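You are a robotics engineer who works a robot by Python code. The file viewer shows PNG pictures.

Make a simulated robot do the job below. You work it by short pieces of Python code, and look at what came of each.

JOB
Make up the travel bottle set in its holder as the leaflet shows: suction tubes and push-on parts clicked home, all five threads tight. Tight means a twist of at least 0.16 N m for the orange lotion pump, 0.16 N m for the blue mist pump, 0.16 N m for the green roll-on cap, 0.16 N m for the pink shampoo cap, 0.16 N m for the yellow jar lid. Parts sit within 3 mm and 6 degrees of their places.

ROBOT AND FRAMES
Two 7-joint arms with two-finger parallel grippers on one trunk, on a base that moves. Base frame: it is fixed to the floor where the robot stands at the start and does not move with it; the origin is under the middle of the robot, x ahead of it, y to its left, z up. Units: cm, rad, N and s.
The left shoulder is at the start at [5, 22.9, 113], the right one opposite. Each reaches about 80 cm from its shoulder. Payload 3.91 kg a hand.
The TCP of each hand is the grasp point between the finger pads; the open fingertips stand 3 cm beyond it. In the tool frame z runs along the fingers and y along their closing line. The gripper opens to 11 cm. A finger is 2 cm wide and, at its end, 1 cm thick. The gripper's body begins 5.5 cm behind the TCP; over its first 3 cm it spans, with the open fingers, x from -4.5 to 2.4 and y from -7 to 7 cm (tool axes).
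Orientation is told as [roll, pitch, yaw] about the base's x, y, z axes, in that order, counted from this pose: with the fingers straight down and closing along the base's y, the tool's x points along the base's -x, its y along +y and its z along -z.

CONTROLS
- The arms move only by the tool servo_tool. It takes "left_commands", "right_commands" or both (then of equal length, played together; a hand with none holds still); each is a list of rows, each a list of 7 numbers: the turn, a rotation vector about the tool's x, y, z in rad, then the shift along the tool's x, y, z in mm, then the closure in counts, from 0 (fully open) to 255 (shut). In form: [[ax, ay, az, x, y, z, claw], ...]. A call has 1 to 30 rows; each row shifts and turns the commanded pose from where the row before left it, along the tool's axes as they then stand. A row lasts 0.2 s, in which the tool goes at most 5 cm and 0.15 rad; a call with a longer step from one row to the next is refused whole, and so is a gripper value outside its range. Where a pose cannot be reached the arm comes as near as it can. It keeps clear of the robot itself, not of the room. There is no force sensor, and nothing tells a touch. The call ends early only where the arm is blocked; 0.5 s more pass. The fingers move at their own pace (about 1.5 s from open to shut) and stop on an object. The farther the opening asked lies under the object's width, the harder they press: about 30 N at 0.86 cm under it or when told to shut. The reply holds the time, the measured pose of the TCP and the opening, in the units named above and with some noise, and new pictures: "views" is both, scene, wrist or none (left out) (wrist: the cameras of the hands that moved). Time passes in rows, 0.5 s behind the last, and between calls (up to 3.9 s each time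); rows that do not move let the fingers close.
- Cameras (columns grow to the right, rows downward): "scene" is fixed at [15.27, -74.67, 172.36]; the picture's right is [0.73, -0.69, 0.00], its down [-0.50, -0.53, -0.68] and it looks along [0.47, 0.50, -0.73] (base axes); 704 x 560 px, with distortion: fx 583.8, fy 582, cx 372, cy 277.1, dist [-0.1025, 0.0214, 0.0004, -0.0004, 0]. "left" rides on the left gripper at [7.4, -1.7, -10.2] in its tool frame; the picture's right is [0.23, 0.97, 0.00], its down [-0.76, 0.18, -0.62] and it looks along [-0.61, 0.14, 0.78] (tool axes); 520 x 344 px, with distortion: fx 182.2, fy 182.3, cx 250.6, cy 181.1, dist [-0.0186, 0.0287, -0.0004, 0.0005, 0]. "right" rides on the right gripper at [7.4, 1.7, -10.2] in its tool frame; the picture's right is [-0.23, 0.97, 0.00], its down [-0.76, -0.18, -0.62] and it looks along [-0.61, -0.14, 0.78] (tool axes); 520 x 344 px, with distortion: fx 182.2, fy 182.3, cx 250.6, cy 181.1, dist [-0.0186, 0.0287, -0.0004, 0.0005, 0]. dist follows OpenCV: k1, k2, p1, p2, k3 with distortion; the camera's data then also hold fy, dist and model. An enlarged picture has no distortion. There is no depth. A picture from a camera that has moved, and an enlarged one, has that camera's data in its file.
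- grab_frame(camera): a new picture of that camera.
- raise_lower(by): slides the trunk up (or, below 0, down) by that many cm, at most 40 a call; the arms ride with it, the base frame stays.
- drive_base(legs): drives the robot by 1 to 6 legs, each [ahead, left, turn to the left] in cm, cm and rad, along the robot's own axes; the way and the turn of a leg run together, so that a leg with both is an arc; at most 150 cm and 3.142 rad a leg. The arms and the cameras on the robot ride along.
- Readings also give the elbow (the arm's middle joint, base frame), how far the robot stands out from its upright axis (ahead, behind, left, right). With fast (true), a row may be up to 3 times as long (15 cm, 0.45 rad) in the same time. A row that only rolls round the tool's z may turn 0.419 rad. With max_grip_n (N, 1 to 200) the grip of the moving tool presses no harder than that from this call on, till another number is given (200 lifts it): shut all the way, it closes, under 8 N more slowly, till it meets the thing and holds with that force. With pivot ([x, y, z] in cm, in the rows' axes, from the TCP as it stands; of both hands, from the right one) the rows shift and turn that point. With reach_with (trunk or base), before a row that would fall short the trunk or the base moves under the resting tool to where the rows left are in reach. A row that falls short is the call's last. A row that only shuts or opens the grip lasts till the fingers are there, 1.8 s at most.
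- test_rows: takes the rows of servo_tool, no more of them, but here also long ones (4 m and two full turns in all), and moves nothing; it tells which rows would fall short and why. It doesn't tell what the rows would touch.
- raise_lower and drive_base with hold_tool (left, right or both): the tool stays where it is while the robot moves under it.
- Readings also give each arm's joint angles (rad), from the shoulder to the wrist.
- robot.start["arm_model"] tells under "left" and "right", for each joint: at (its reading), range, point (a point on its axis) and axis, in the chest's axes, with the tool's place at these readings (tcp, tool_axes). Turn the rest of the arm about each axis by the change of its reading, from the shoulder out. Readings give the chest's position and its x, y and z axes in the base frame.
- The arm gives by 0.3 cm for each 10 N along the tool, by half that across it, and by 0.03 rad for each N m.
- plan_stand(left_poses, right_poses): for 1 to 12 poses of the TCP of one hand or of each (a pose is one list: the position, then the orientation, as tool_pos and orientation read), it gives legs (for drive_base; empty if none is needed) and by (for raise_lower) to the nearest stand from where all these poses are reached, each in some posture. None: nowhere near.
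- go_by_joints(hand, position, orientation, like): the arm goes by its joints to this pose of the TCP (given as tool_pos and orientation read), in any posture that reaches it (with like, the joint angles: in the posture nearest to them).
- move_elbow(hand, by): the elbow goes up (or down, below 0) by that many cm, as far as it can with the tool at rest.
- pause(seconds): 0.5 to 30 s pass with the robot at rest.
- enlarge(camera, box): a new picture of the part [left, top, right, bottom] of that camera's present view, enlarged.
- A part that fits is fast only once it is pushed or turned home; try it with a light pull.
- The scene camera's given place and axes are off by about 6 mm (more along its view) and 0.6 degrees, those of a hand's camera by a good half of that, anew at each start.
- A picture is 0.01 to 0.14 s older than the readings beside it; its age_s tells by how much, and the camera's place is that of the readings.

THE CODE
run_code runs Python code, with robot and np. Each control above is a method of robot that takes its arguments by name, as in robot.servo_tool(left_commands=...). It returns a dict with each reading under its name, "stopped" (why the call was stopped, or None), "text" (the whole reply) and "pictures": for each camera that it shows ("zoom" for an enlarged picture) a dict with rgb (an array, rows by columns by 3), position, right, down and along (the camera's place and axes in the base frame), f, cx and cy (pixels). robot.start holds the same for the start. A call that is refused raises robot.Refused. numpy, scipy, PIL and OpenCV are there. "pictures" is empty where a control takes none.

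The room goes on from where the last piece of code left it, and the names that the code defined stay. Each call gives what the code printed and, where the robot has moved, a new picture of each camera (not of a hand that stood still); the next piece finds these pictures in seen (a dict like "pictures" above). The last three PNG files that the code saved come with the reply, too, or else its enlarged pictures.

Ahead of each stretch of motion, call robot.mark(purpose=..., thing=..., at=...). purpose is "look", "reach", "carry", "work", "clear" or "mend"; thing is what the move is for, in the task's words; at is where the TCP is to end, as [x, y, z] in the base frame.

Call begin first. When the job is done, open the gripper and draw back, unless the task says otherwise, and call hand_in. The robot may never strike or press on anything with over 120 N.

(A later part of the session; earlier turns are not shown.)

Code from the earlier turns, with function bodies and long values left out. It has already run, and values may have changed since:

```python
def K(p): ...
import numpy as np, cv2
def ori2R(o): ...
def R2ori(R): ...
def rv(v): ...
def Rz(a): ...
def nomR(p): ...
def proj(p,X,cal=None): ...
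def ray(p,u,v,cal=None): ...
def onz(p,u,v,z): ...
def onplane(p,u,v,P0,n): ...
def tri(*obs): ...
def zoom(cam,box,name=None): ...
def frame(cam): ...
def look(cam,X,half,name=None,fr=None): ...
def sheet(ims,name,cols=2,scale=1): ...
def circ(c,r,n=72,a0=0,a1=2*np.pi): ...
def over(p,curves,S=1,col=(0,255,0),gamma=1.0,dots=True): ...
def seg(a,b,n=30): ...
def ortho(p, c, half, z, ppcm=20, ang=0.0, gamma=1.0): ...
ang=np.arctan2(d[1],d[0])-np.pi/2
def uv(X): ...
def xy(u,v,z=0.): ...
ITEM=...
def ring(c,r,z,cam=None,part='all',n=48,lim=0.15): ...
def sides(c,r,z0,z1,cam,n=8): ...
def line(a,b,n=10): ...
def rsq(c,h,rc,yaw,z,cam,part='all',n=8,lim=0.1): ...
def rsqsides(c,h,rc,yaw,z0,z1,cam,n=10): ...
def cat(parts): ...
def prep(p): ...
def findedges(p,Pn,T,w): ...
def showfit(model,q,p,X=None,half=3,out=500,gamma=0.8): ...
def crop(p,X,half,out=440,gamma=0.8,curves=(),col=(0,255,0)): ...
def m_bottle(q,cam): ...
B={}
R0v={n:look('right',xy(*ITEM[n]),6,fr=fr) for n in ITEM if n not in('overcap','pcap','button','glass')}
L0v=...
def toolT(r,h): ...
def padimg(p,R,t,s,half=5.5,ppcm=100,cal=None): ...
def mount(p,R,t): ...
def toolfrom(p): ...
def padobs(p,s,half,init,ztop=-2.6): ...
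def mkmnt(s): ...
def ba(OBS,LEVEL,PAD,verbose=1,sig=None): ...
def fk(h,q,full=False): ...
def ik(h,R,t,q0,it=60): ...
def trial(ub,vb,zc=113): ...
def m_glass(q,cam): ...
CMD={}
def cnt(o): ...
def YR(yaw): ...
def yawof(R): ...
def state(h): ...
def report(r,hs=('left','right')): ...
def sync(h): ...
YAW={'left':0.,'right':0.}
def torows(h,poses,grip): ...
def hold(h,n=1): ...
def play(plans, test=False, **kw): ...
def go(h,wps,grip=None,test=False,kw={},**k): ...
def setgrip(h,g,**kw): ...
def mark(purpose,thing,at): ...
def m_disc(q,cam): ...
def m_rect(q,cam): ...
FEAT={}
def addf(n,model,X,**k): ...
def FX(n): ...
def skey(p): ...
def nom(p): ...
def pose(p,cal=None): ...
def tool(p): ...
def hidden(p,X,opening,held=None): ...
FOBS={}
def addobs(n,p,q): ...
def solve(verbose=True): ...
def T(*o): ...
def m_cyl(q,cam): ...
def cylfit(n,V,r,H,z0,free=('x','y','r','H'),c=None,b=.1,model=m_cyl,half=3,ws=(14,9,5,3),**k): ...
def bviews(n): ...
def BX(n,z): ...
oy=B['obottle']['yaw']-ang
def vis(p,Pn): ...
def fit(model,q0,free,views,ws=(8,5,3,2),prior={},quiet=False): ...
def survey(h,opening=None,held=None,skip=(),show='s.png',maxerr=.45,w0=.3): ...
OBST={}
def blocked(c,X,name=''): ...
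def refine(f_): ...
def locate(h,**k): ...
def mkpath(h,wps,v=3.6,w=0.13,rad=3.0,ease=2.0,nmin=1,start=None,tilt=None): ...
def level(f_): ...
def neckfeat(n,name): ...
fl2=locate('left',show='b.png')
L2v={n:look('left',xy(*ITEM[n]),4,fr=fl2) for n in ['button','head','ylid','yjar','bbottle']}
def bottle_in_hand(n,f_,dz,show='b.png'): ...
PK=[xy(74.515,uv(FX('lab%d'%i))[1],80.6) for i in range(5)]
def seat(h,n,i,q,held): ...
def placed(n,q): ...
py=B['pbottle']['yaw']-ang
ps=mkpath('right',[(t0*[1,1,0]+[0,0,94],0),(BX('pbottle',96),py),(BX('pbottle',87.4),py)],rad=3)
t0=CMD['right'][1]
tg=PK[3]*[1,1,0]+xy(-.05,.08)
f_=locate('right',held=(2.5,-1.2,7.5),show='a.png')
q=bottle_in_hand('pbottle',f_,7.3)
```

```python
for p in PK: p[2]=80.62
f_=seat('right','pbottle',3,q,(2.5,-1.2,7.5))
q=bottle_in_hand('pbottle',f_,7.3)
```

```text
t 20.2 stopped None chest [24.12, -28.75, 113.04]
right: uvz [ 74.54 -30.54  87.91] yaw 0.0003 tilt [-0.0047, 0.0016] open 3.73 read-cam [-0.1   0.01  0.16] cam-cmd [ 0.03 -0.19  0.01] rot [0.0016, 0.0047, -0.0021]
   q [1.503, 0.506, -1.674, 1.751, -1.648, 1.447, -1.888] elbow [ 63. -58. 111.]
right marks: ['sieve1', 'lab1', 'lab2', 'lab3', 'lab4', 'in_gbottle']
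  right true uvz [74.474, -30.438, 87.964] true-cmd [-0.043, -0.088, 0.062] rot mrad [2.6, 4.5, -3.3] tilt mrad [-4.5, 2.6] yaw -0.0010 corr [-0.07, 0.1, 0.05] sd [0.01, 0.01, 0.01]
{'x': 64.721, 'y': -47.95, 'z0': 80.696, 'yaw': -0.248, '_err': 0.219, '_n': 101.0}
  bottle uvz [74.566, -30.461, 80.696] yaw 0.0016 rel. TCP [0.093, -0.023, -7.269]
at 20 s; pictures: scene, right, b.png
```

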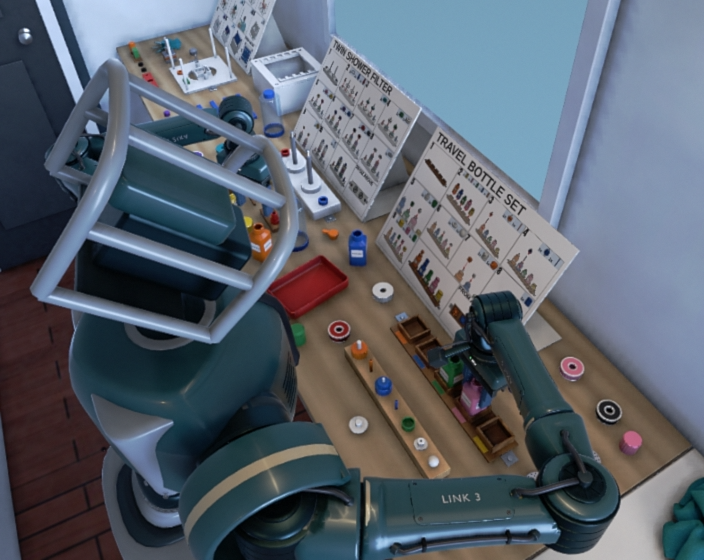

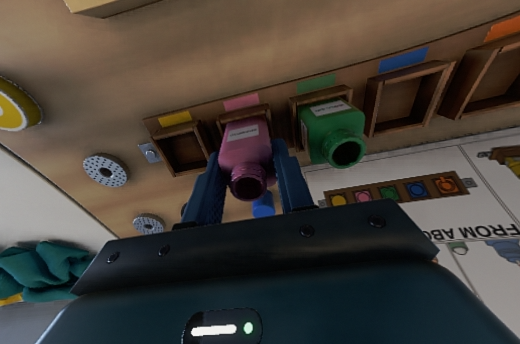

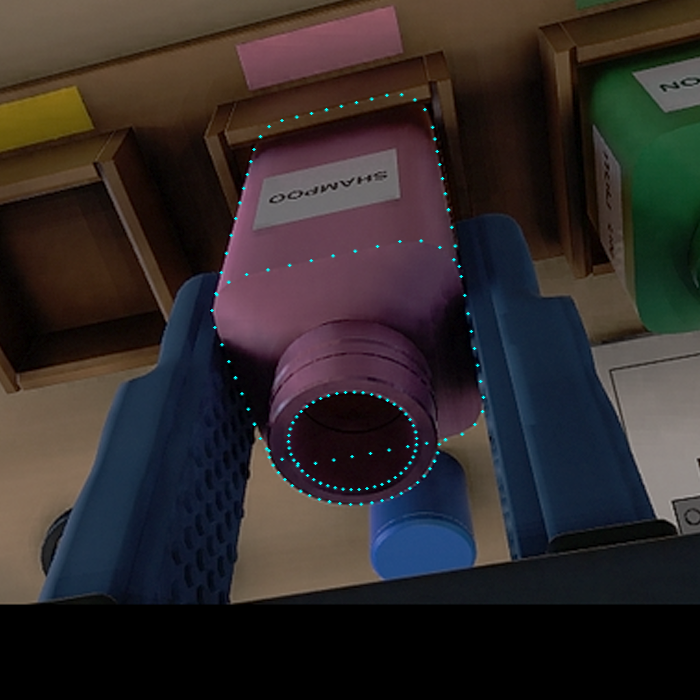

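```python
q['z0']=80.63;placed('pbottle',q)
t0=CMD['right'][1]
mark('clear','pink shampoo bottle',xy(70,-60,99))
ps=hold('right')+mkpath('right',[(t0*[1,1,0]+[0,0,96],0),(xy(70,-60,99),-.15)],rad=3)
r=play({'right':(ps,cnt(5.2))})
mark('reach','orange lotion bottle',BX('obottle',88.1))
ps=mkpath('left',[(BX('obottle',88.1)+xy(-.04,0.02),oy)],v=2.4,ease=1.5,tilt=level(fl2))
r=play({'left':(ps+[ps[-1]]*2,[cnt(5.4)]*(len(ps)+1)+[cnt(2.9)])})
FEAT['nk_obottle']['gone']=True;OBST.pop('obottle')
f_=locate('left',held=(2.8,-1.2,8.2),show=None)
q=bottle_in_hand('obottle',f_,8.0)
```

```text
t 23.7 stopped None chest [24.13, -28.72, 113.12]
right: uvz [ 69.92 -60.11  98.91] yaw -0.1490 tilt [0.0016, 0.002] open 5.25 read-cam [ 0.07  0.09 -0.02] cam-cmd [-0.08 -0.11 -0.09] rot [0.002, -0.0016, 0.001]
   q [1.648, 1.354, -1.504, 1.927, -1.504, 1.696, -2.414] elbow [ 44. -75. 114.]
t 26.1 stopped None chest [24.15, -28.69, 112.81]
left: uvz [56.8  24.68 87.89] yaw 0.5443 tilt [-0.008, -0.0035] open 3.75 read-cam [-0.22  0.05  0.23] cam-cmd [ 0.19  0.04 -0.21] rot [-0.0032, 0.0005, 0.0006]
   q [1.557, 1.88, -1.768, 2.159, -1.681, 1.4, -2.307] elbow [ 28.  31. 113.]
left marks: []
  left true uvz [56.801, 24.682, 87.888] true-cmd [0.192, 0.042, -0.212] rot mrad [-3.2, 0.5, 0.6] tilt mrad [-8.0, -3.5] yaw 0.5443 corr [0.0, 0.0, 0.0] sd [0.09, 0.09, 0.09]
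{'x': 61.106, 'y': 9.874, 'z0': 79.987, 'yaw': 0.278, '_err': 0.179, '_n': 120.0}
  bottle uvz [56.769, 24.674, 79.987] yaw 0.5274 rel. TCP [-0.033, -0.008, -7.901]
at 26 s; pictures: scene, right, left, b.png
```

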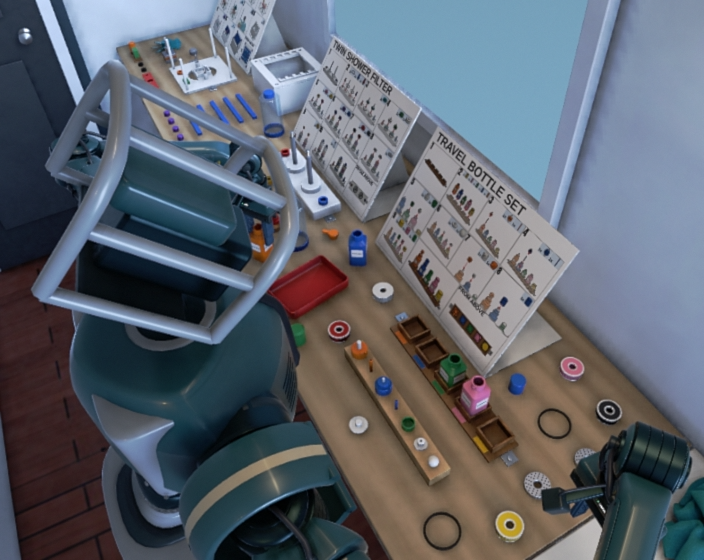

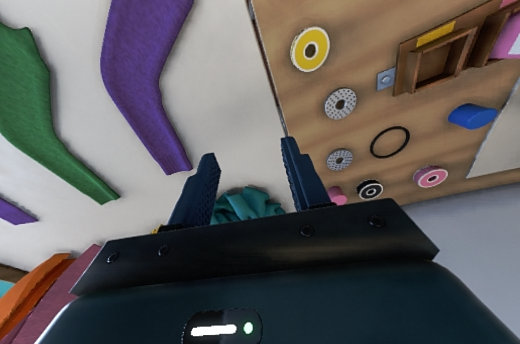

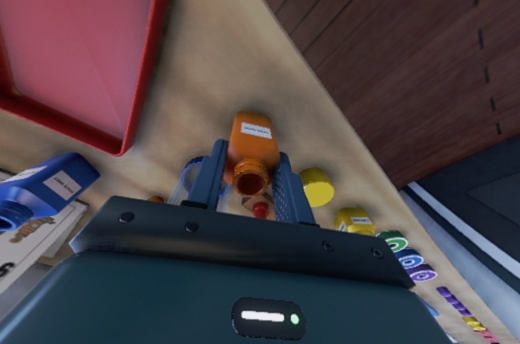

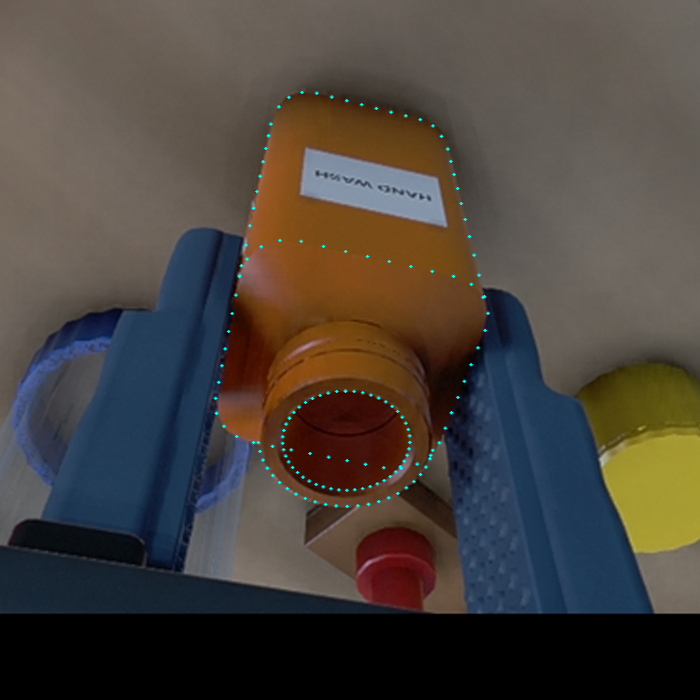

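```python
survey('right',show=None,opening=5.2)
fs=frame('scene')
for n in('in_gbottle','in_pbottle'):
    p=look('scene',FX(n),4,fr=fs);nom(p);q_=fit(m_disc,FEAT[n]['q'],['x','y'],[p],ws=(5,3,2));addobs(n,p,q_)
mark('carry','orange lotion bottle',PK[0]+[0,0,7.9])
t0=CMD['left'][1];tg=PK[0]*[1,1,0]
r=go('left',[(t0+[0,0,6.5],oy),(tg+[0,0,94.6],0),(tg+[0,0,91.3],0)],tilt=[0,0,0])
f_=locate('left',held=(2.5,-1.2,8.2),show='a.png')
q=bottle_in_hand('obottle',f_,7.9)
```

```text
right marks: ['ysp', 'sieve1', 'sieve2', 'lab4']
{'x': 66.334, 'y': -41.485, '_err': 0.068, '_n': 40.0}
{'x': 64.731, 'y': -47.935, '_err': 0.067, '_n': 40.0}
t 29.8 stopped None chest [24.05, -28.66, 113.23]
left: uvz [ 74.67 -10.64  91.26] yaw -0.0029 tilt [0.0041, 0.0034] open 3.75 read-cam [ 0.03 -0.04 -0.03] cam-cmd [ 0.15 -0.03 -0.04] rot [0.0034, -0.0041, -0.0029]
   q [1.562, 0.59, -1.649, 1.805, -1.6, 1.494, -1.927] elbow [ 62.  16. 113.]
left marks: ['whsp', 'lab0', 'lab1', 'lab2', 'lab3', 'nk_bbottle', 'in_gbottle']
  left true uvz [74.685, -10.74, 91.287] true-cmd [0.17, -0.134, -0.013] rot mrad [4.0, -4.5, -3.9] tilt mrad [4.5, 4.0] yaw -0.0039 corr [0.02, -0.1, 0.03] sd [0.01, 0.01, 0.01]
{'x': 69.758, 'y': -28.846, 'z0': 83.299, 'yaw': -0.263, '_err': 0.32, '_n': 115.0}
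  bottle uvz [74.724, -10.706, 83.299] yaw -0.013 rel. TCP [0.039, 0.035, -7.988]
at 30 s; pictures: scene, left, a.png, b.png
```

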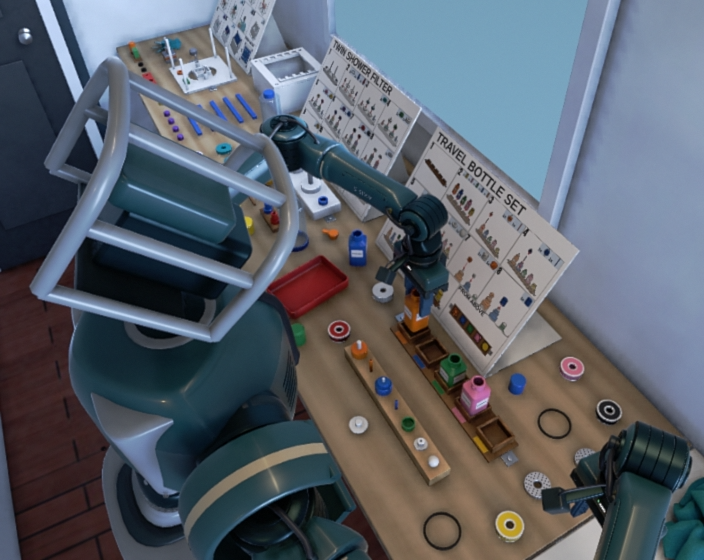

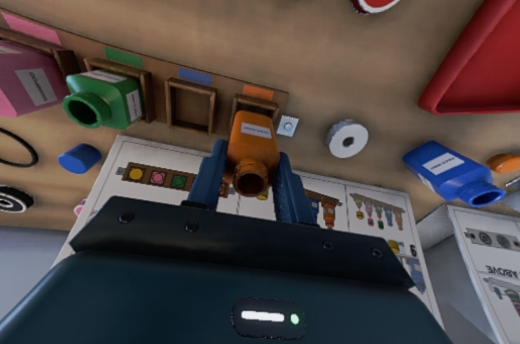

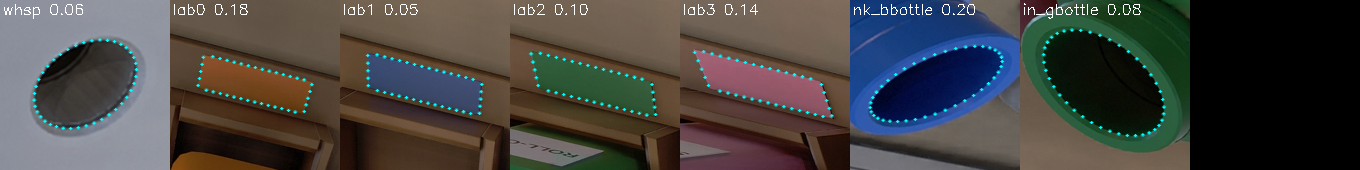

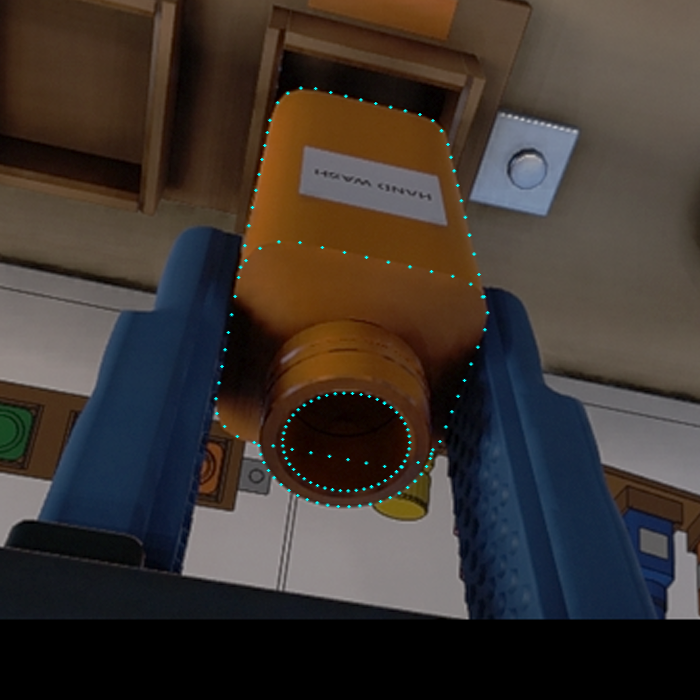

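```python
f_=seat('left','obottle',0,q,(2.5,-1.2,8.2))
q=bottle_in_hand('obottle',f_,7.9)
```

```text
t 31.0 stopped None chest [24.03, -28.66, 113.24]
left: uvz [ 74.42 -10.59  88.52] yaw 0.0051 tilt [0.003, 0.0021] open 3.75 read-cam [-0.17 -0.06  0.1 ] cam-cmd [ 0.12 -0.08 -0.05] rot [0.0021, -0.003, -0.004]
   q [1.515, 0.592, -1.676, 1.805, -1.651, 1.45, -1.913] elbow [ 62.  17. 111.]
left marks: ['whsp', 'lab0', 'lab1', 'lab2', 'in_gbottle']
  left true uvz [74.383, -10.614, 88.616] true-cmd [0.077, -0.108, 0.045] rot mrad [3.0, -6.6, -3.7] tilt mrad [6.6, 3.0] yaw 0.0054 corr [-0.04, -0.03, 0.1] sd [0.01, 0.01, 0.01]
{'x': 69.444, 'y': -28.657, 'z0': 80.684, 'yaw': -0.255, '_err': 0.324, '_n': 108.0}
  bottle uvz [74.373, -10.599, 80.684] yaw -0.0053 rel. TCP [-0.01, 0.015, -7.933]
at 31 s; pictures: scene, left, b.png
```

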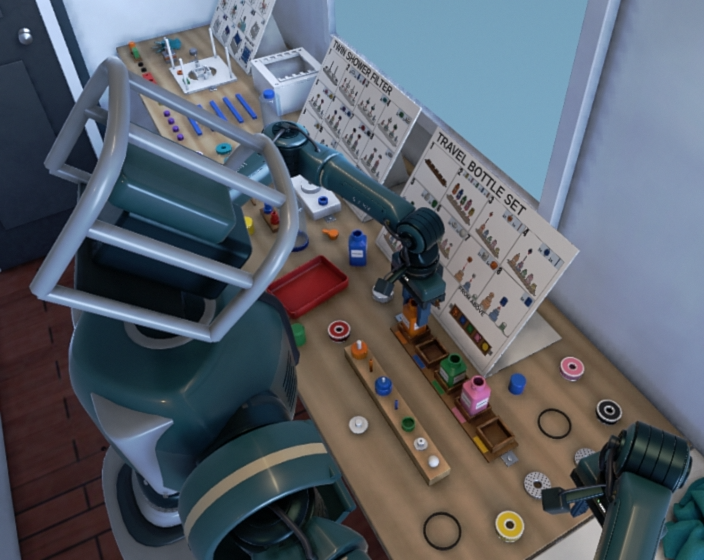

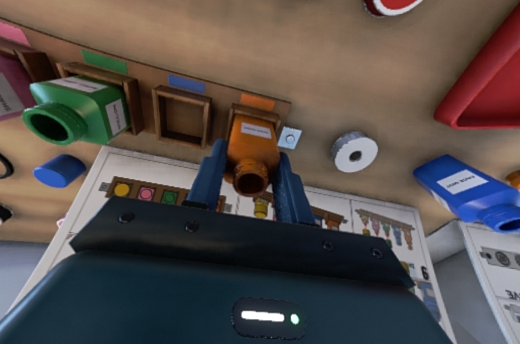

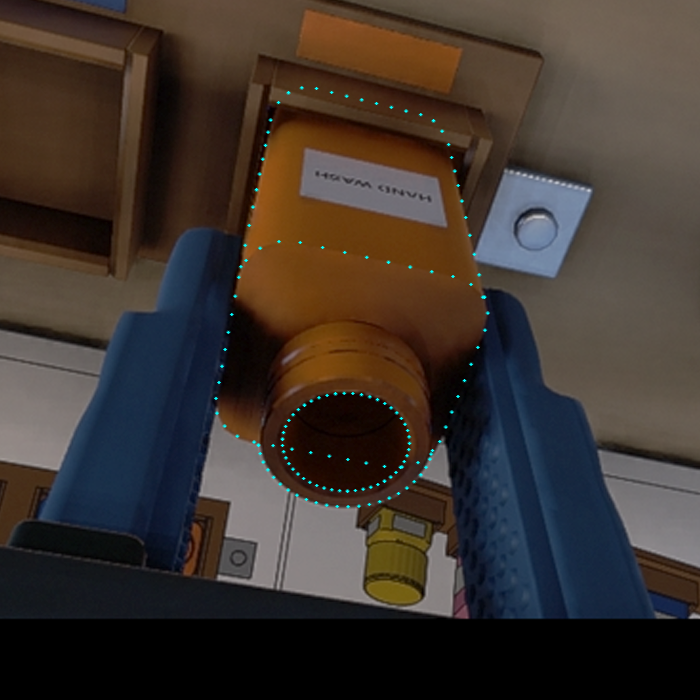

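```python
q.update(z0=80.63,x=PK[0][0],y=PK[0][1]);placed('obottle',q)
t0=CMD['left'][1];by=B['bbottle']['yaw']-ang+np.pi/2
mark('clear','orange lotion bottle',t0+[0,0,6])
r=setgrip('left',cnt(5.2))
mark('reach','blue mist bottle',BX('bbottle',87.1))
ps=mkpath('left',[(t0*[1,1,0]+[0,0,96],0),(BX('bbottle',95.5),by),(BX('bbottle',87.1)+xy(-.06,0),by)],rad=2.5)
r=play({'left':(ps+[ps[-1]]*2,[cnt(5.5)]*(len(ps)+1)+[cnt(2.9)])})
FEAT['nk_bbottle']['gone']=True;OBST.pop('bbottle')
f_=locate('left',held=(2.8,-1.2,7.2),show=None)
q=bottle_in_hand('bbottle',f_,7.05)
L3v={n:look('left',xy(*ITEM[n]),3.5,fr=f_) for n in ['head']}
fs=frame('scene');n='in_obottle'
p=look('scene',FX(n),4,fr=fs);nom(p);q_=fit(m_disc,FEAT[n]['q'],['x','y'],[p],ws=(5,3,2));addobs(n,p,q_);print(uv([q_['x'],q_['y'],q_['z']]))
```

```text
t 31.6 stopped None chest [24.05, -28.66, 113.23]
left: uvz [ 74.35 -10.46  88.33] yaw 0.0048 tilt [0.0014, 0.0038] open 5.24 read-cam [ 0.02 -0.11  0.12] cam-cmd [ 0.04  0.04 -0.24] rot [0.0038, -0.0014, -0.0043]
   q [1.513, 0.592, -1.677, 1.805, -1.653, 1.449, -1.913] elbow [ 62.  17. 111.]
t 35.5 stopped None chest [24.02, -28.58, 113.07]
left: uvz [74.69 12.99 86.93] yaw 1.0070 tilt [0.002, 0.0026] open 3.73 read-cam [-0.18 -0.07  0.08] cam-cmd [ 0.16  0.07 -0.17] rot [0.0026, -0.002, -0.0037]
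   q [1.485, 1.162, -1.686, 1.785, -1.649, 1.389, -1.499] elbow [ 49.  29. 112.]
left marks: []
  left true uvz [74.689, 12.992, 86.933] true-cmd [0.161, 0.068, -0.167] rot mrad [2.6, -2.0, -3.7] tilt mrad [2.0, 2.6] yaw 1.0070 corr [0.0, 0.0, 0.0] sd [0.09, 0.09, 0.09]
{'x': 75.582, 'y': -5.859, 'z0': 79.973, 'yaw': 0.752, '_err': 0.241, '_n': 112.0}
  bottle uvz [74.684, 13.008, 79.973] yaw 1.0015 rel. TCP [-0.006, 0.017, -6.96]
{'x': 69.583, 'y': -28.614, '_err': 0.045, '_n': 40.0}
[ 74.5  -10.52  89.5 ]
at 36 s; pictures: scene, left, b.png
```

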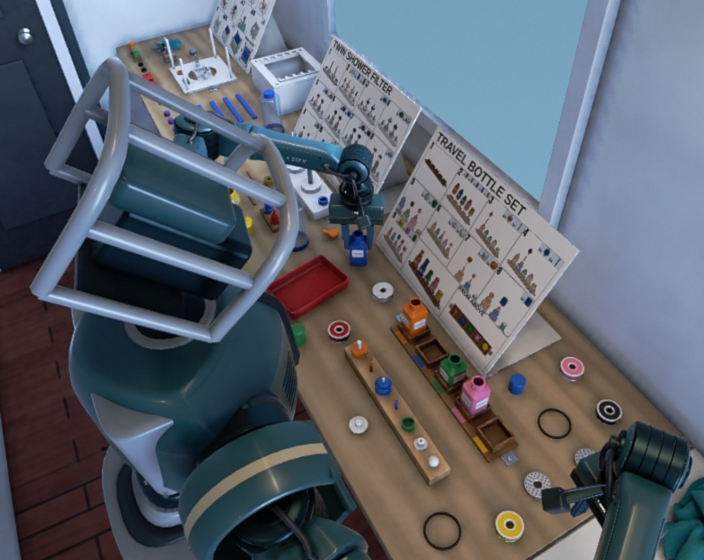

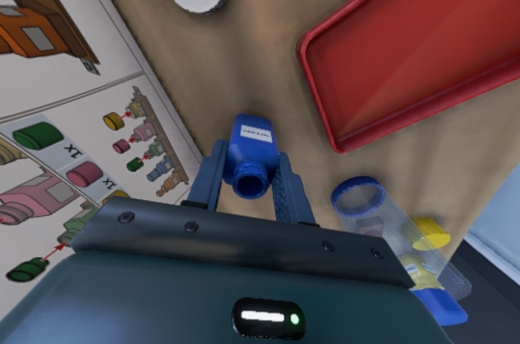

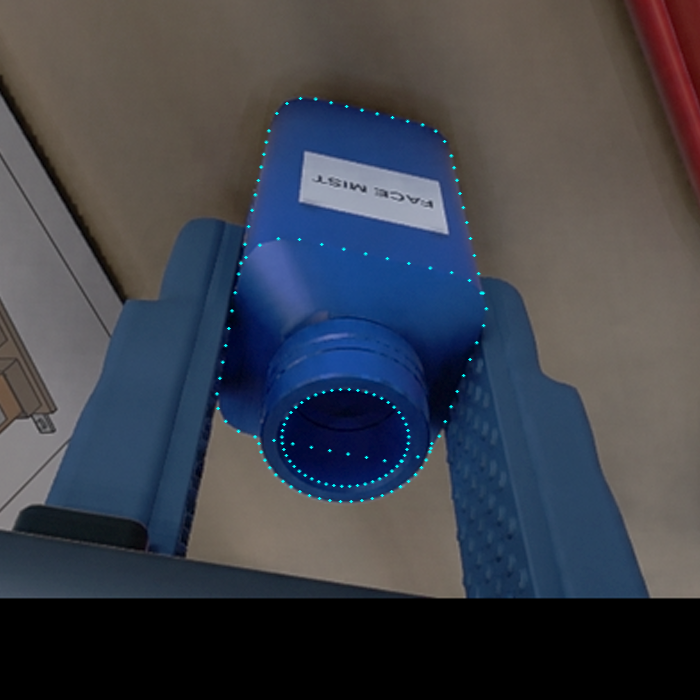

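```python
mark('carry','blue mist bottle',PK[1]+[0,0,7.0])
t0=CMD['left'][1];tg=PK[1]*[1,1,0]+xy(-.1,.08)
r=go('left',[(t0+[0,0,9],by),(tg+[0,0,99.5]+xy(0,12),0.15),(tg+[0,0,99.5],0.008),(tg+[0,0,90.4],0.008)],rad=[4,4,2])
f_=locate('left',held=(2.5,-1.2,7.2),show='a.png')
q=bottle_in_hand('bbottle',f_,7.0)
```

```text
t 39.4 stopped None chest [24.02, -28.58, 113.05]
left: uvz [ 74.32 -17.1   90.31] yaw 0.0046 tilt [0.0022, -0.0047] open 3.73 read-cam [ 0.09 -0.04  0.01] cam-cmd [-0.09  0.04 -0.09] rot [-0.0047, -0.0022, -0.0034]
   q [1.548, 0.403, -1.66, 1.71, -1.606, 1.471, -1.822] elbow [ 64.  12. 112.]
left marks: ['whsp', 'lab0', 'lab1', 'lab2', 'lab3', 'in_gbottle', 'in_pbottle', 'in_obottle']
  left true uvz [74.411, -17.164, 90.283] true-cmd [-0.004, -0.023, -0.117] rot mrad [-4.7, -2.7, -0.7] tilt mrad [2.7, -4.8] yaw 0.0073 corr [0.09, -0.06, -0.03] sd [0.01, 0.01, 0.01]
{'x': 67.857, 'y': -35.02, 'z0': 83.349, 'yaw': -0.236, '_err': 0.247, '_n': 98.0}
  bottle uvz [74.408, -17.158, 83.349] yaw 0.0135 rel. TCP [-0.003, 0.006, -6.933]
at 39 s; pictures: scene, left, a.png, b.png
```

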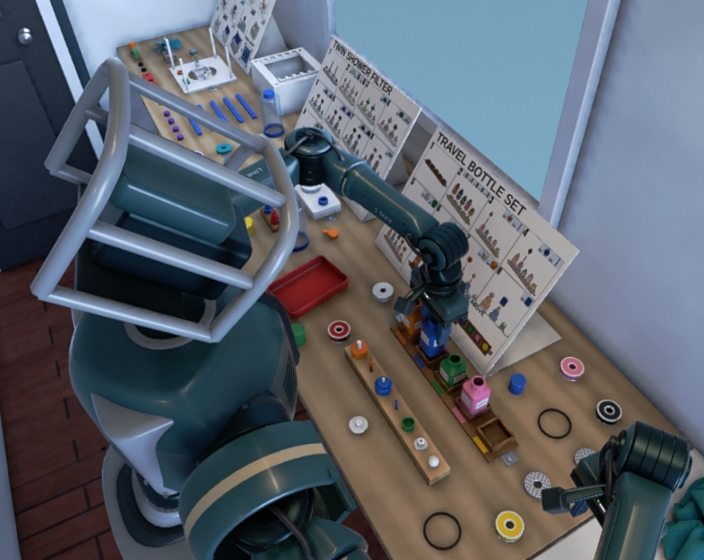

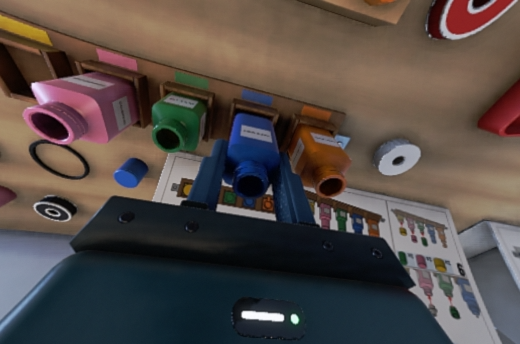

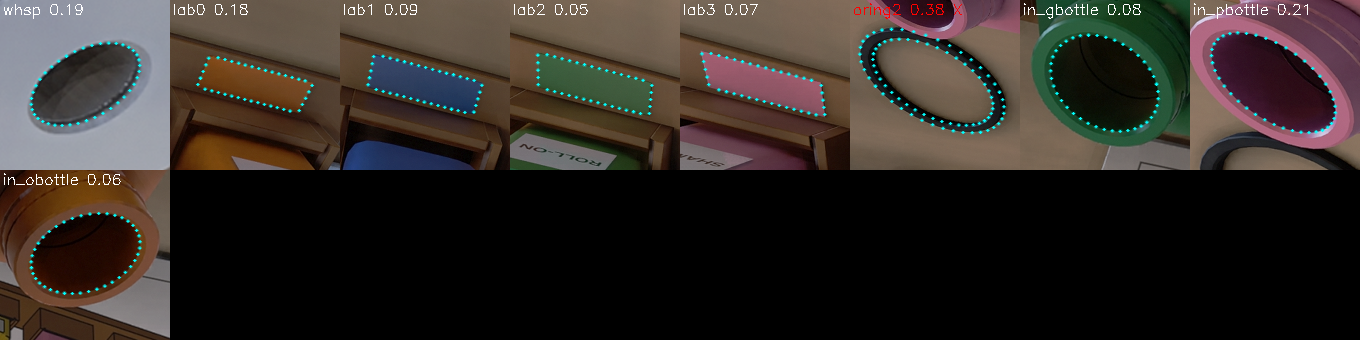

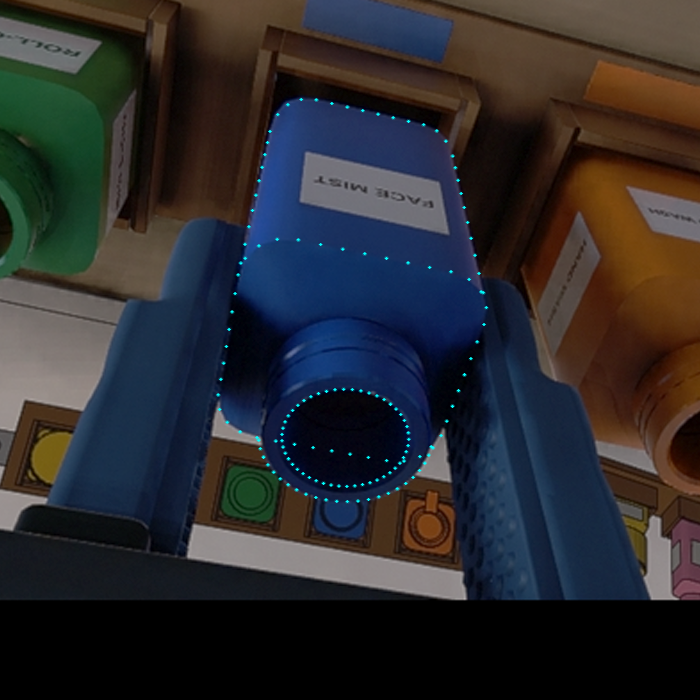

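```python
f_=seat('left','bbottle',1,q,(2.5,-1.2,7.2))
q=bottle_in_hand('bbottle',f_,7.0)
```

```text
t 40.6 stopped None chest [24.02, -28.58, 113.06]
left: uvz [ 74.49 -17.26  87.63] yaw -0.0011 tilt [0.0036, 0.0022] open 3.73 read-cam [-0.1   0.03  0.09] cam-cmd [-0.03 -0.06  0.01] rot [0.0022, -0.0036, 0.0003]
   q [1.506, 0.387, -1.691, 1.689, -1.655, 1.435, -1.831] elbow [ 65.  11. 111.]
left marks: ['whsp', 'lab0', 'lab1', 'lab2', 'lab3', 'in_gbottle']
  left true uvz [74.512, -17.321, 87.624] true-cmd [-0.01, -0.118, 0.003] rot mrad [3.3, -8.0, -0.7] tilt mrad [8.0, 3.3] yaw -0.0021 corr [0.02, -0.06, -0.01] sd [0.02, 0.01, 0.01]
{'x': 67.976, 'y': -35.192, 'z0': 80.614, 'yaw': -0.264, '_err': 0.326, '_n': 102.0}
  bottle uvz [74.566, -17.295, 80.614] yaw -0.0146 rel. TCP [0.054, 0.026, -7.01]
at 41 s; pictures: scene, left, b.png
```

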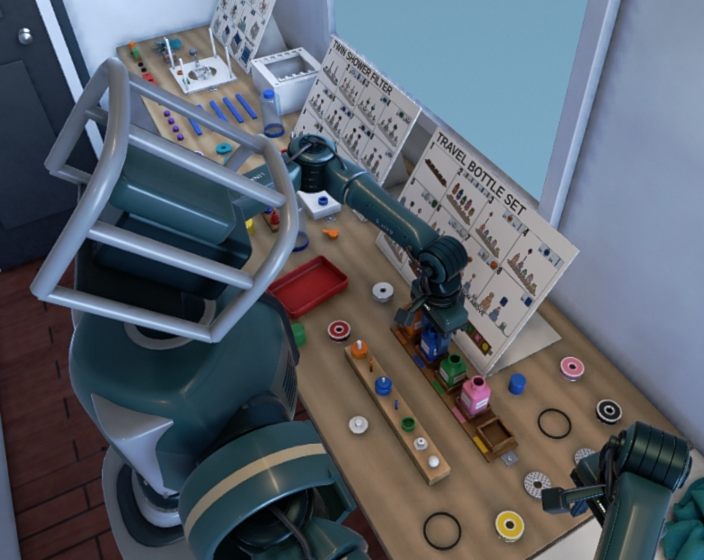

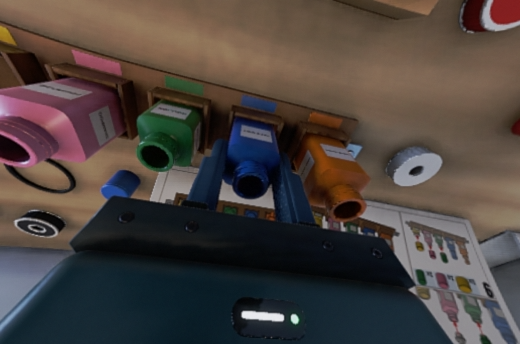

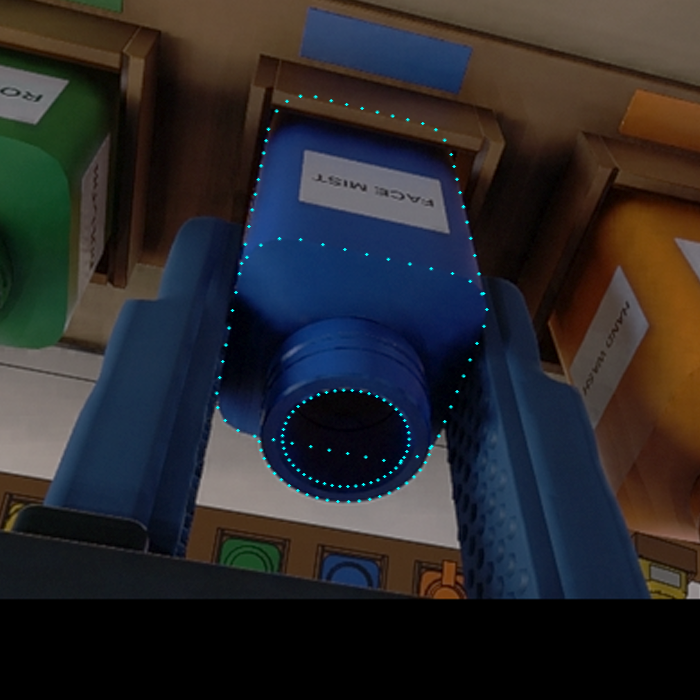

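```python
q.update(z0=80.63,x=PK[1][0],y=PK[1][1]);placed('bbottle',q)
t0=CMD['left'][1];yy=B['yjar']['yaw']-ang
mark('clear','blue mist bottle',t0+[0,0,8])
r=setgrip('left',cnt(4.8))
mark('reach','yellow jar',BX('yjar',84.9))
ps=mkpath('left',[(t0*[1,1,0]+[0,0,97],0),(xy(58,28,99),.6),(BX('yjar',96),yy),(BX('yjar',90.5),yy)],rad=[2.5,8,4],v=4.2)
play({'left':(ps,cnt(5.6))},test=True)
r=play({'left':(ps,[cnt(4.8)]*5+[cnt(5.6)]*(len(ps)-5))})
f_=locate('left',show='a.png')
L4v={n:look('left',xy(*ITEM[n]),4,fr=f_) for n in ['button','ylid','yjar']}
pz=L4v['yjar'];pz['hide']=(5.6,None)
q=fit(m_bottle,B['yjar'],['x','y','yaw','z0','H','hb','h','ro','ri'],[pz,L2v['yjar'],R0v['yjar'],L0v['yjar']],ws=(8,5,3,2));print(uv([q['x'],q['y'],q['z0']]),q['yaw']-ang)
sheet([showfit(m_bottle,q,pz,half=4,out=600),crop(L4v['button'],xy(*ITEM['button']),2,600)['show']],'b.png',2)
```

```text
t 41.2 stopped None chest [24.02, -28.58, 113.05]
left: uvz [ 74.48 -17.29  87.44] yaw -0.0041 tilt [0.0035, 0.0023] open 4.77 read-cam [ 0.07 -0.04  0.07] cam-cmd [-0.05 -0.09 -0.18] rot [0.0023, -0.0035, -0.0027]
   q [1.503, 0.387, -1.693, 1.688, -1.655, 1.433, -1.831] elbow [ 65.  11. 111.]
21 rows: every row is in reach
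t 45.8 stopped None chest [24.03, -28.63, 112.87]
left: uvz [56.08 44.34 90.4 ] yaw 0.7350 tilt [-0.0022, 0.0039] open 5.64 read-cam [ 0.11 -0.11  0.16] cam-cmd [ 0.13  0.01 -0.1 ] rot [0.0039, 0.0023, -0.0082]
   q [1.625, 1.845, -1.712, 1.464, -1.58, 1.48, -2.78] elbow [ 29.  31. 112.]
left marks: ['bnip', 'rnip', 'nk_yjar']
  left true uvz [56.224, 44.394, 90.299] true-cmd [0.269, 0.061, -0.201] rot mrad [4.0, 1.7, -1.6] tilt mrad [-1.7, 4.0] yaw 0.7416 corr [0.14, 0.05, -0.1] sd [0.02, 0.02, 0.02]
{'x': 65.236, 'y': 29.172, 'z0': 80.136, 'H': 5.086, 'h': 1.881, 'yaw': 0.492, 'hb': 2.951, 'ri': 1.382, 'ro': 1.732, '_err': 0.347, '_n': 566.0}
[56.   44.39 80.14] 0.7417792953057838
at 46 s; pictures: scene, left, a.png, b.png
```

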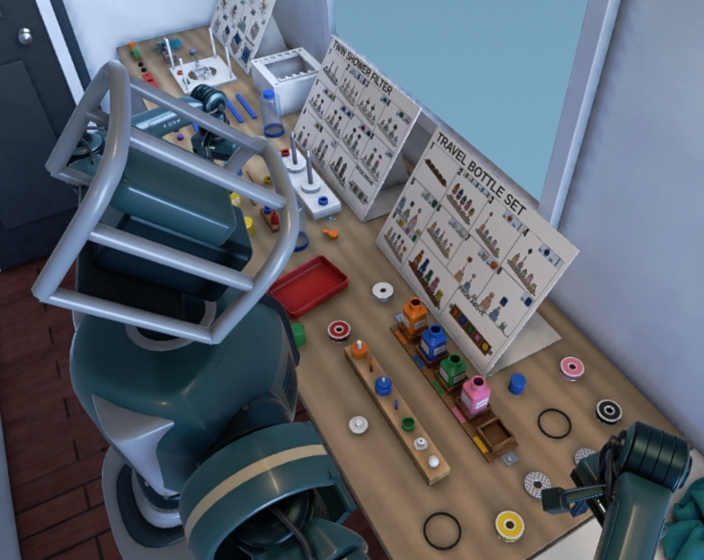

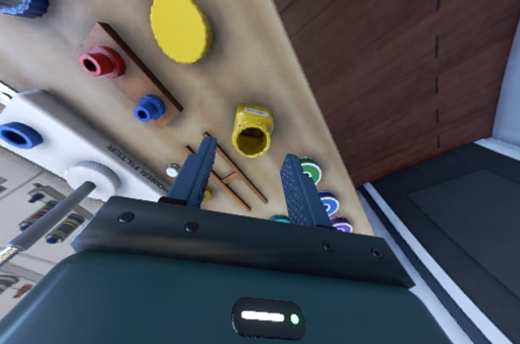

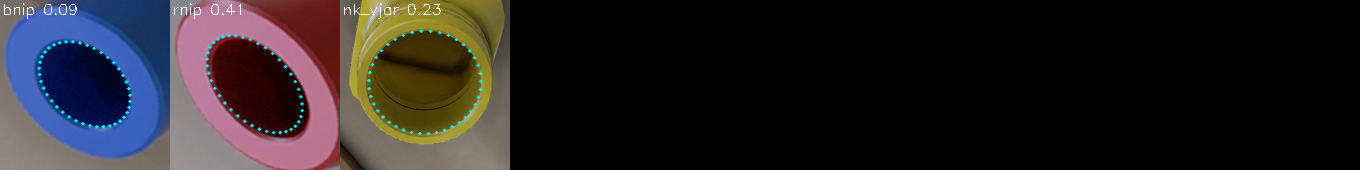

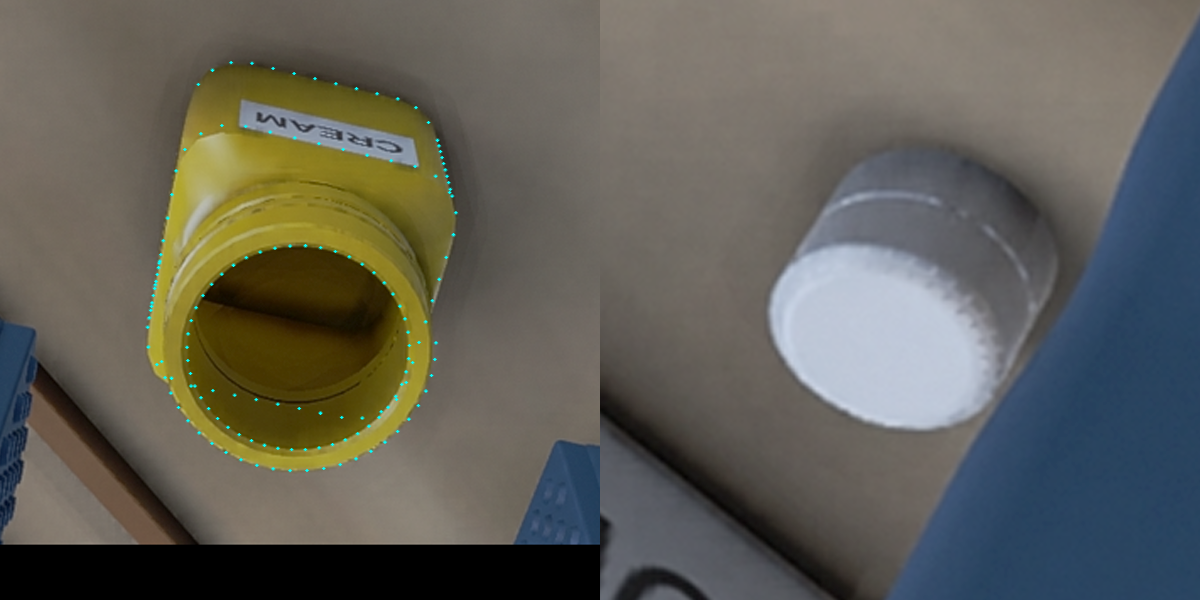

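```python
B['yjar']={k:v for k,v in q.items() if k[0]!='_'}
def off(f_): return tool(f_)[1]-CMD[f_['cam']][1]
ps=mkpath('left',[(BX('yjar',84.9)-off(f_),yy)],v=2.2,ease=1.5)
r=play({'left':(ps+[ps[-1]]*2,[cnt(5.4)]*(len(ps)+1)+[cnt(2.9)])})
FEAT['nk_yjar']['gone']=True;OBST.pop('yjar')
f_=locate('left',held=(2.8,-1.2,5),show=None)
q=bottle_in_hand('yjar',f_,4.76)
fs=frame('scene');n='in_bbottle'
p=look('scene',FX(n),4,fr=fs);nom(p);q_=fit(m_disc,FEAT[n]['q'],['x','y'],[p],ws=(5,3,2));addobs(n,p,q_);print(uv([q_['x'],q_['y'],q_['z']]))
t0=CMD['left'][1];tg=PK[4]*[1,1,0]
wps=[(t0+[0,0,7],yy),(xy(55,25,94),.5),(xy(66,-8,96),0.1),(xy(68,-34,96),0),(tg+[0,0,94],0),(tg+[0,0,88.2],0)]
go('left',wps,rad=[3,8,8,4,2],v=4.2,test=True)
```

```text
t 47.7 stopped None chest [24.01, -28.73, 112.91]
left: uvz [55.87 44.31 85.01] yaw 0.7383 tilt [-0.0009, 0.003] open 3.74 read-cam [0.02 0.15 0.14] cam-cmd [ 0.14 -0.02 -0.1 ] rot [0.003, 0.0009, -0.0049]
   q [1.625, 1.819, -1.894, 1.431, -1.55, 1.3, -2.787] elbow [ 30.  32. 112.]
left marks: ['bnip', 'rnip']
  left true uvz [55.918, 44.442, 85.004] true-cmd [0.187, 0.109, -0.097] rot mrad [3.1, 0.9, -4.6] tilt mrad [-0.9, 3.1] yaw 0.7386 corr [0.05, 0.13, -0.0] sd [0.02, 0.01, 0.03]
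{'x': 65.193, 'y': 29.267, 'z0': 80.149, 'yaw': 0.492, '_err': 0.186, '_n': 114.0}
  bottle uvz [55.934, 44.476, 80.149] yaw 0.7421 rel. TCP [0.017, 0.033, -4.854]
{'x': 67.998, 'y': -35.161, '_err': 0.089, '_n': 40.0}
[ 74.58 -17.26  88.72]
26 rows: every row is in reach
at 48 s; pictures: scene, left, b.png
```

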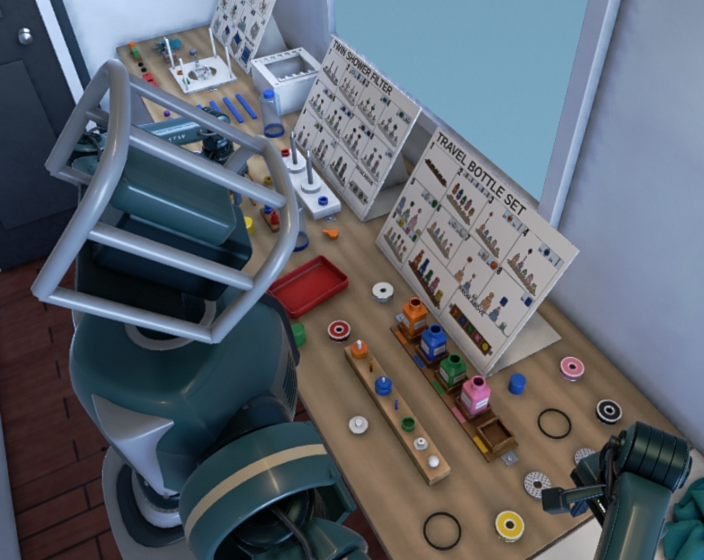

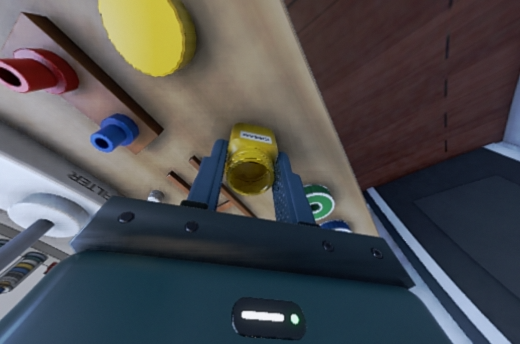

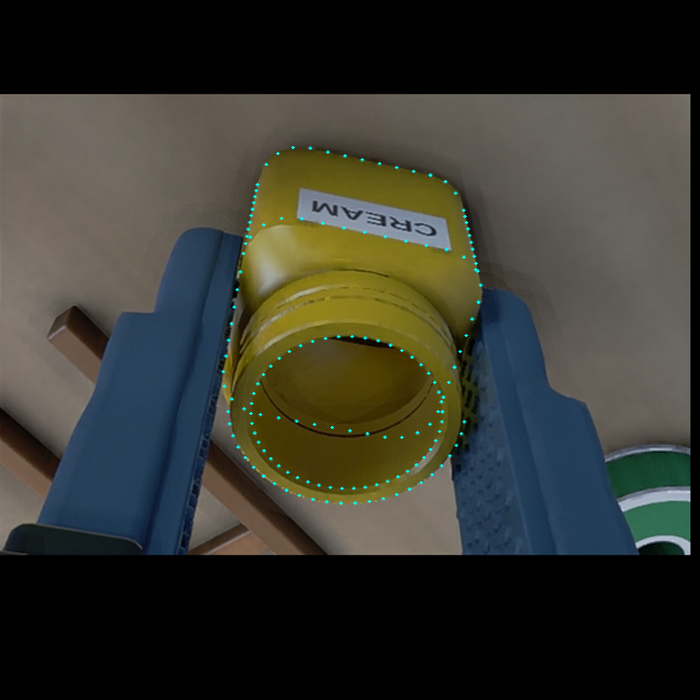

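```python
mark('carry','yellow jar',PK[4]+[0,0,4.85])
wps=[(t0+[0,0,7],yy),(xy(55.5,25,95),.5),(tg+[0,0,96.5]+xy(-1,3),0),(tg+[0,0,94],0),(tg+[0,0,88.3],0)]
r=go('left',wps,rad=[3,8,2,1.5],v=4.2)
f_=locate('left',held=(2.5,-1.2,5),show='a.png')
q=bottle_in_hand('yjar',f_,4.85)
```

```text
t 53.3 stopped None chest [24.01, -28.73, 112.87]
left: uvz [ 74.63 -37.09  88.23] yaw -0.0005 tilt [0.006, -0.0003] open 3.73 read-cam [-0.14 -0.19  0.03] cam-cmd [ 0.12 -0.02 -0.07] rot [-0.0003, -0.006, -0.0005]
   q [1.511, -0.26, -1.695, 1.045, -1.573, 1.447, -1.829] elbow [ 65.  -9. 111.]
left marks: ['sieve1', 'lab0', 'lab1', 'lab2', 'lab3', 'lab4', 'in_gbottle', 'in_pbottle', 'in_bbottle']
  left true uvz [74.552, -37.26, 88.198] true-cmd [0.037, -0.189, -0.102] rot mrad [-0.5, -8.5, 0.1] tilt mrad [8.5, -0.5] yaw 0.0001 corr [-0.08, -0.17, -0.04] sd [0.01, 0.01, 0.01]
{'x': 63.086, 'y': -54.534, 'z0': 83.327, 'yaw': -0.235, '_err': 0.297, '_n': 116.0}
  bottle uvz [74.609, -37.245, 83.327] yaw 0.015 rel. TCP [0.057, 0.014, -4.871]
at 53 s; pictures: scene, left, a.png, b.png
```

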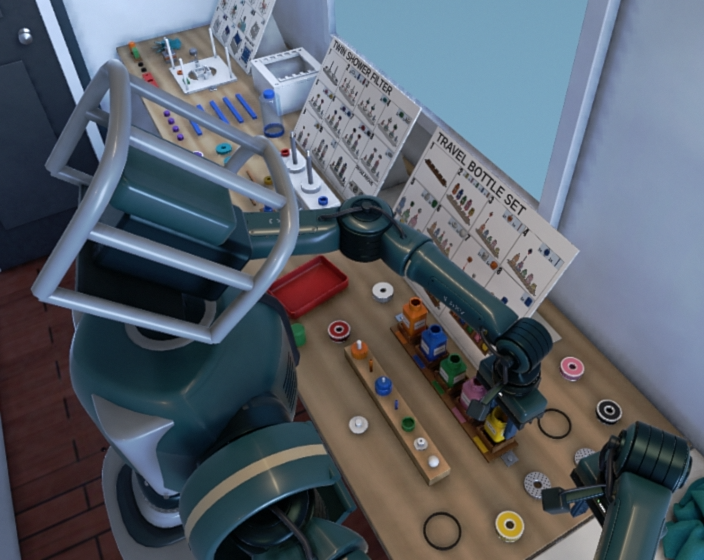

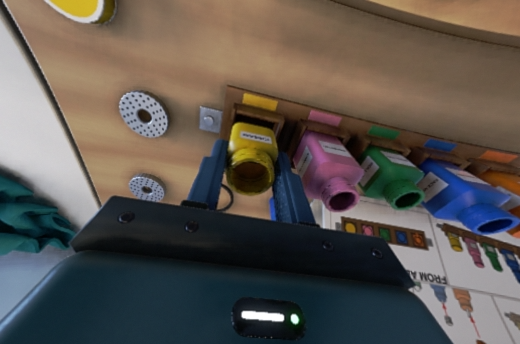

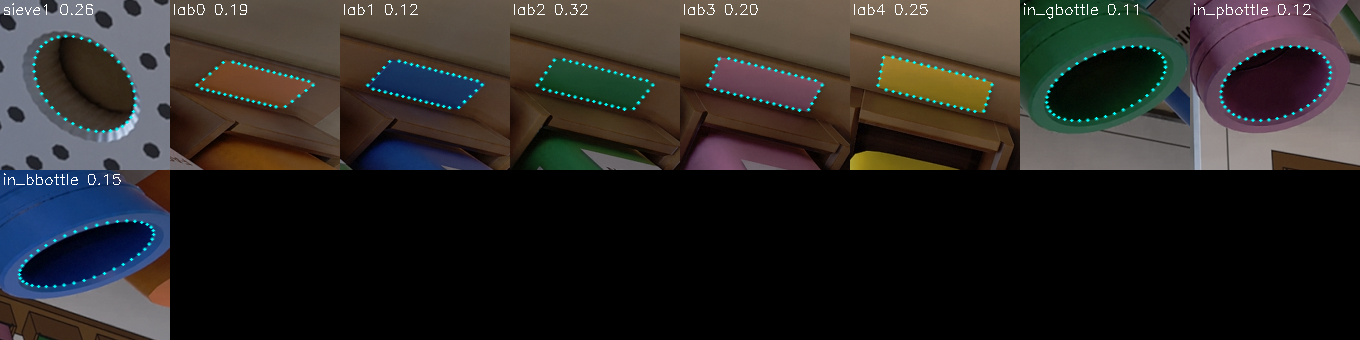

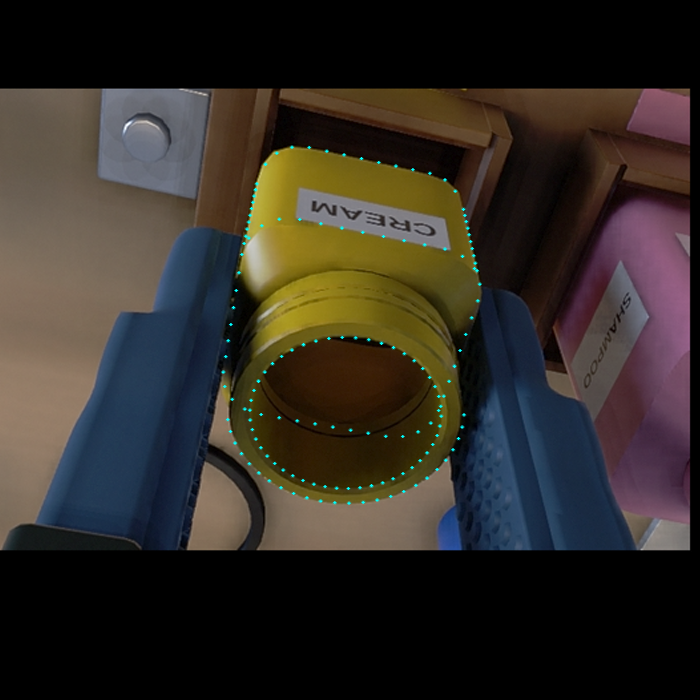

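```python
q['yaw']=ang+0.003
f_=seat('left','yjar',4,q,(2.5,-1.2,5))
q=bottle_in_hand('yjar',f_,4.85)
```

```text
t 54.6 stopped None chest [23.99, -28.72, 112.88]
left: uvz [ 74.52 -36.9   85.5 ] yaw -0.0087 tilt [0.0051, -0.0019] open 3.73 read-cam [-0.1  -0.1   0.21] cam-cmd [ 0.1  -0.   -0.04] rot [-0.0018, -0.0051, -0.0066]
   q [1.466, -0.26, -1.726, 1.035, -1.595, 1.407, -1.841] elbow [ 65.  -9. 110.]
left marks: ['sieve1', 'lab1', 'lab2', 'lab3', 'lab4', 'in_gbottle']
  left true uvz [74.449, -37.07, 85.591] true-cmd [0.028, -0.175, 0.048] rot mrad [0.6, -3.8, -6.5] tilt mrad [3.8, 0.6] yaw -0.0086 corr [-0.07, -0.17, 0.09] sd [0.01, 0.0, 0.01]
{'x': 63.023, 'y': -54.324, 'z0': 80.724, 'yaw': -0.25, '_err': 0.16, '_n': 103.0}
  bottle uvz [74.497, -37.058, 80.724] yaw 0.0002 rel. TCP [0.048, 0.013, -4.867]
at 55 s; pictures: scene, left, b.png
```

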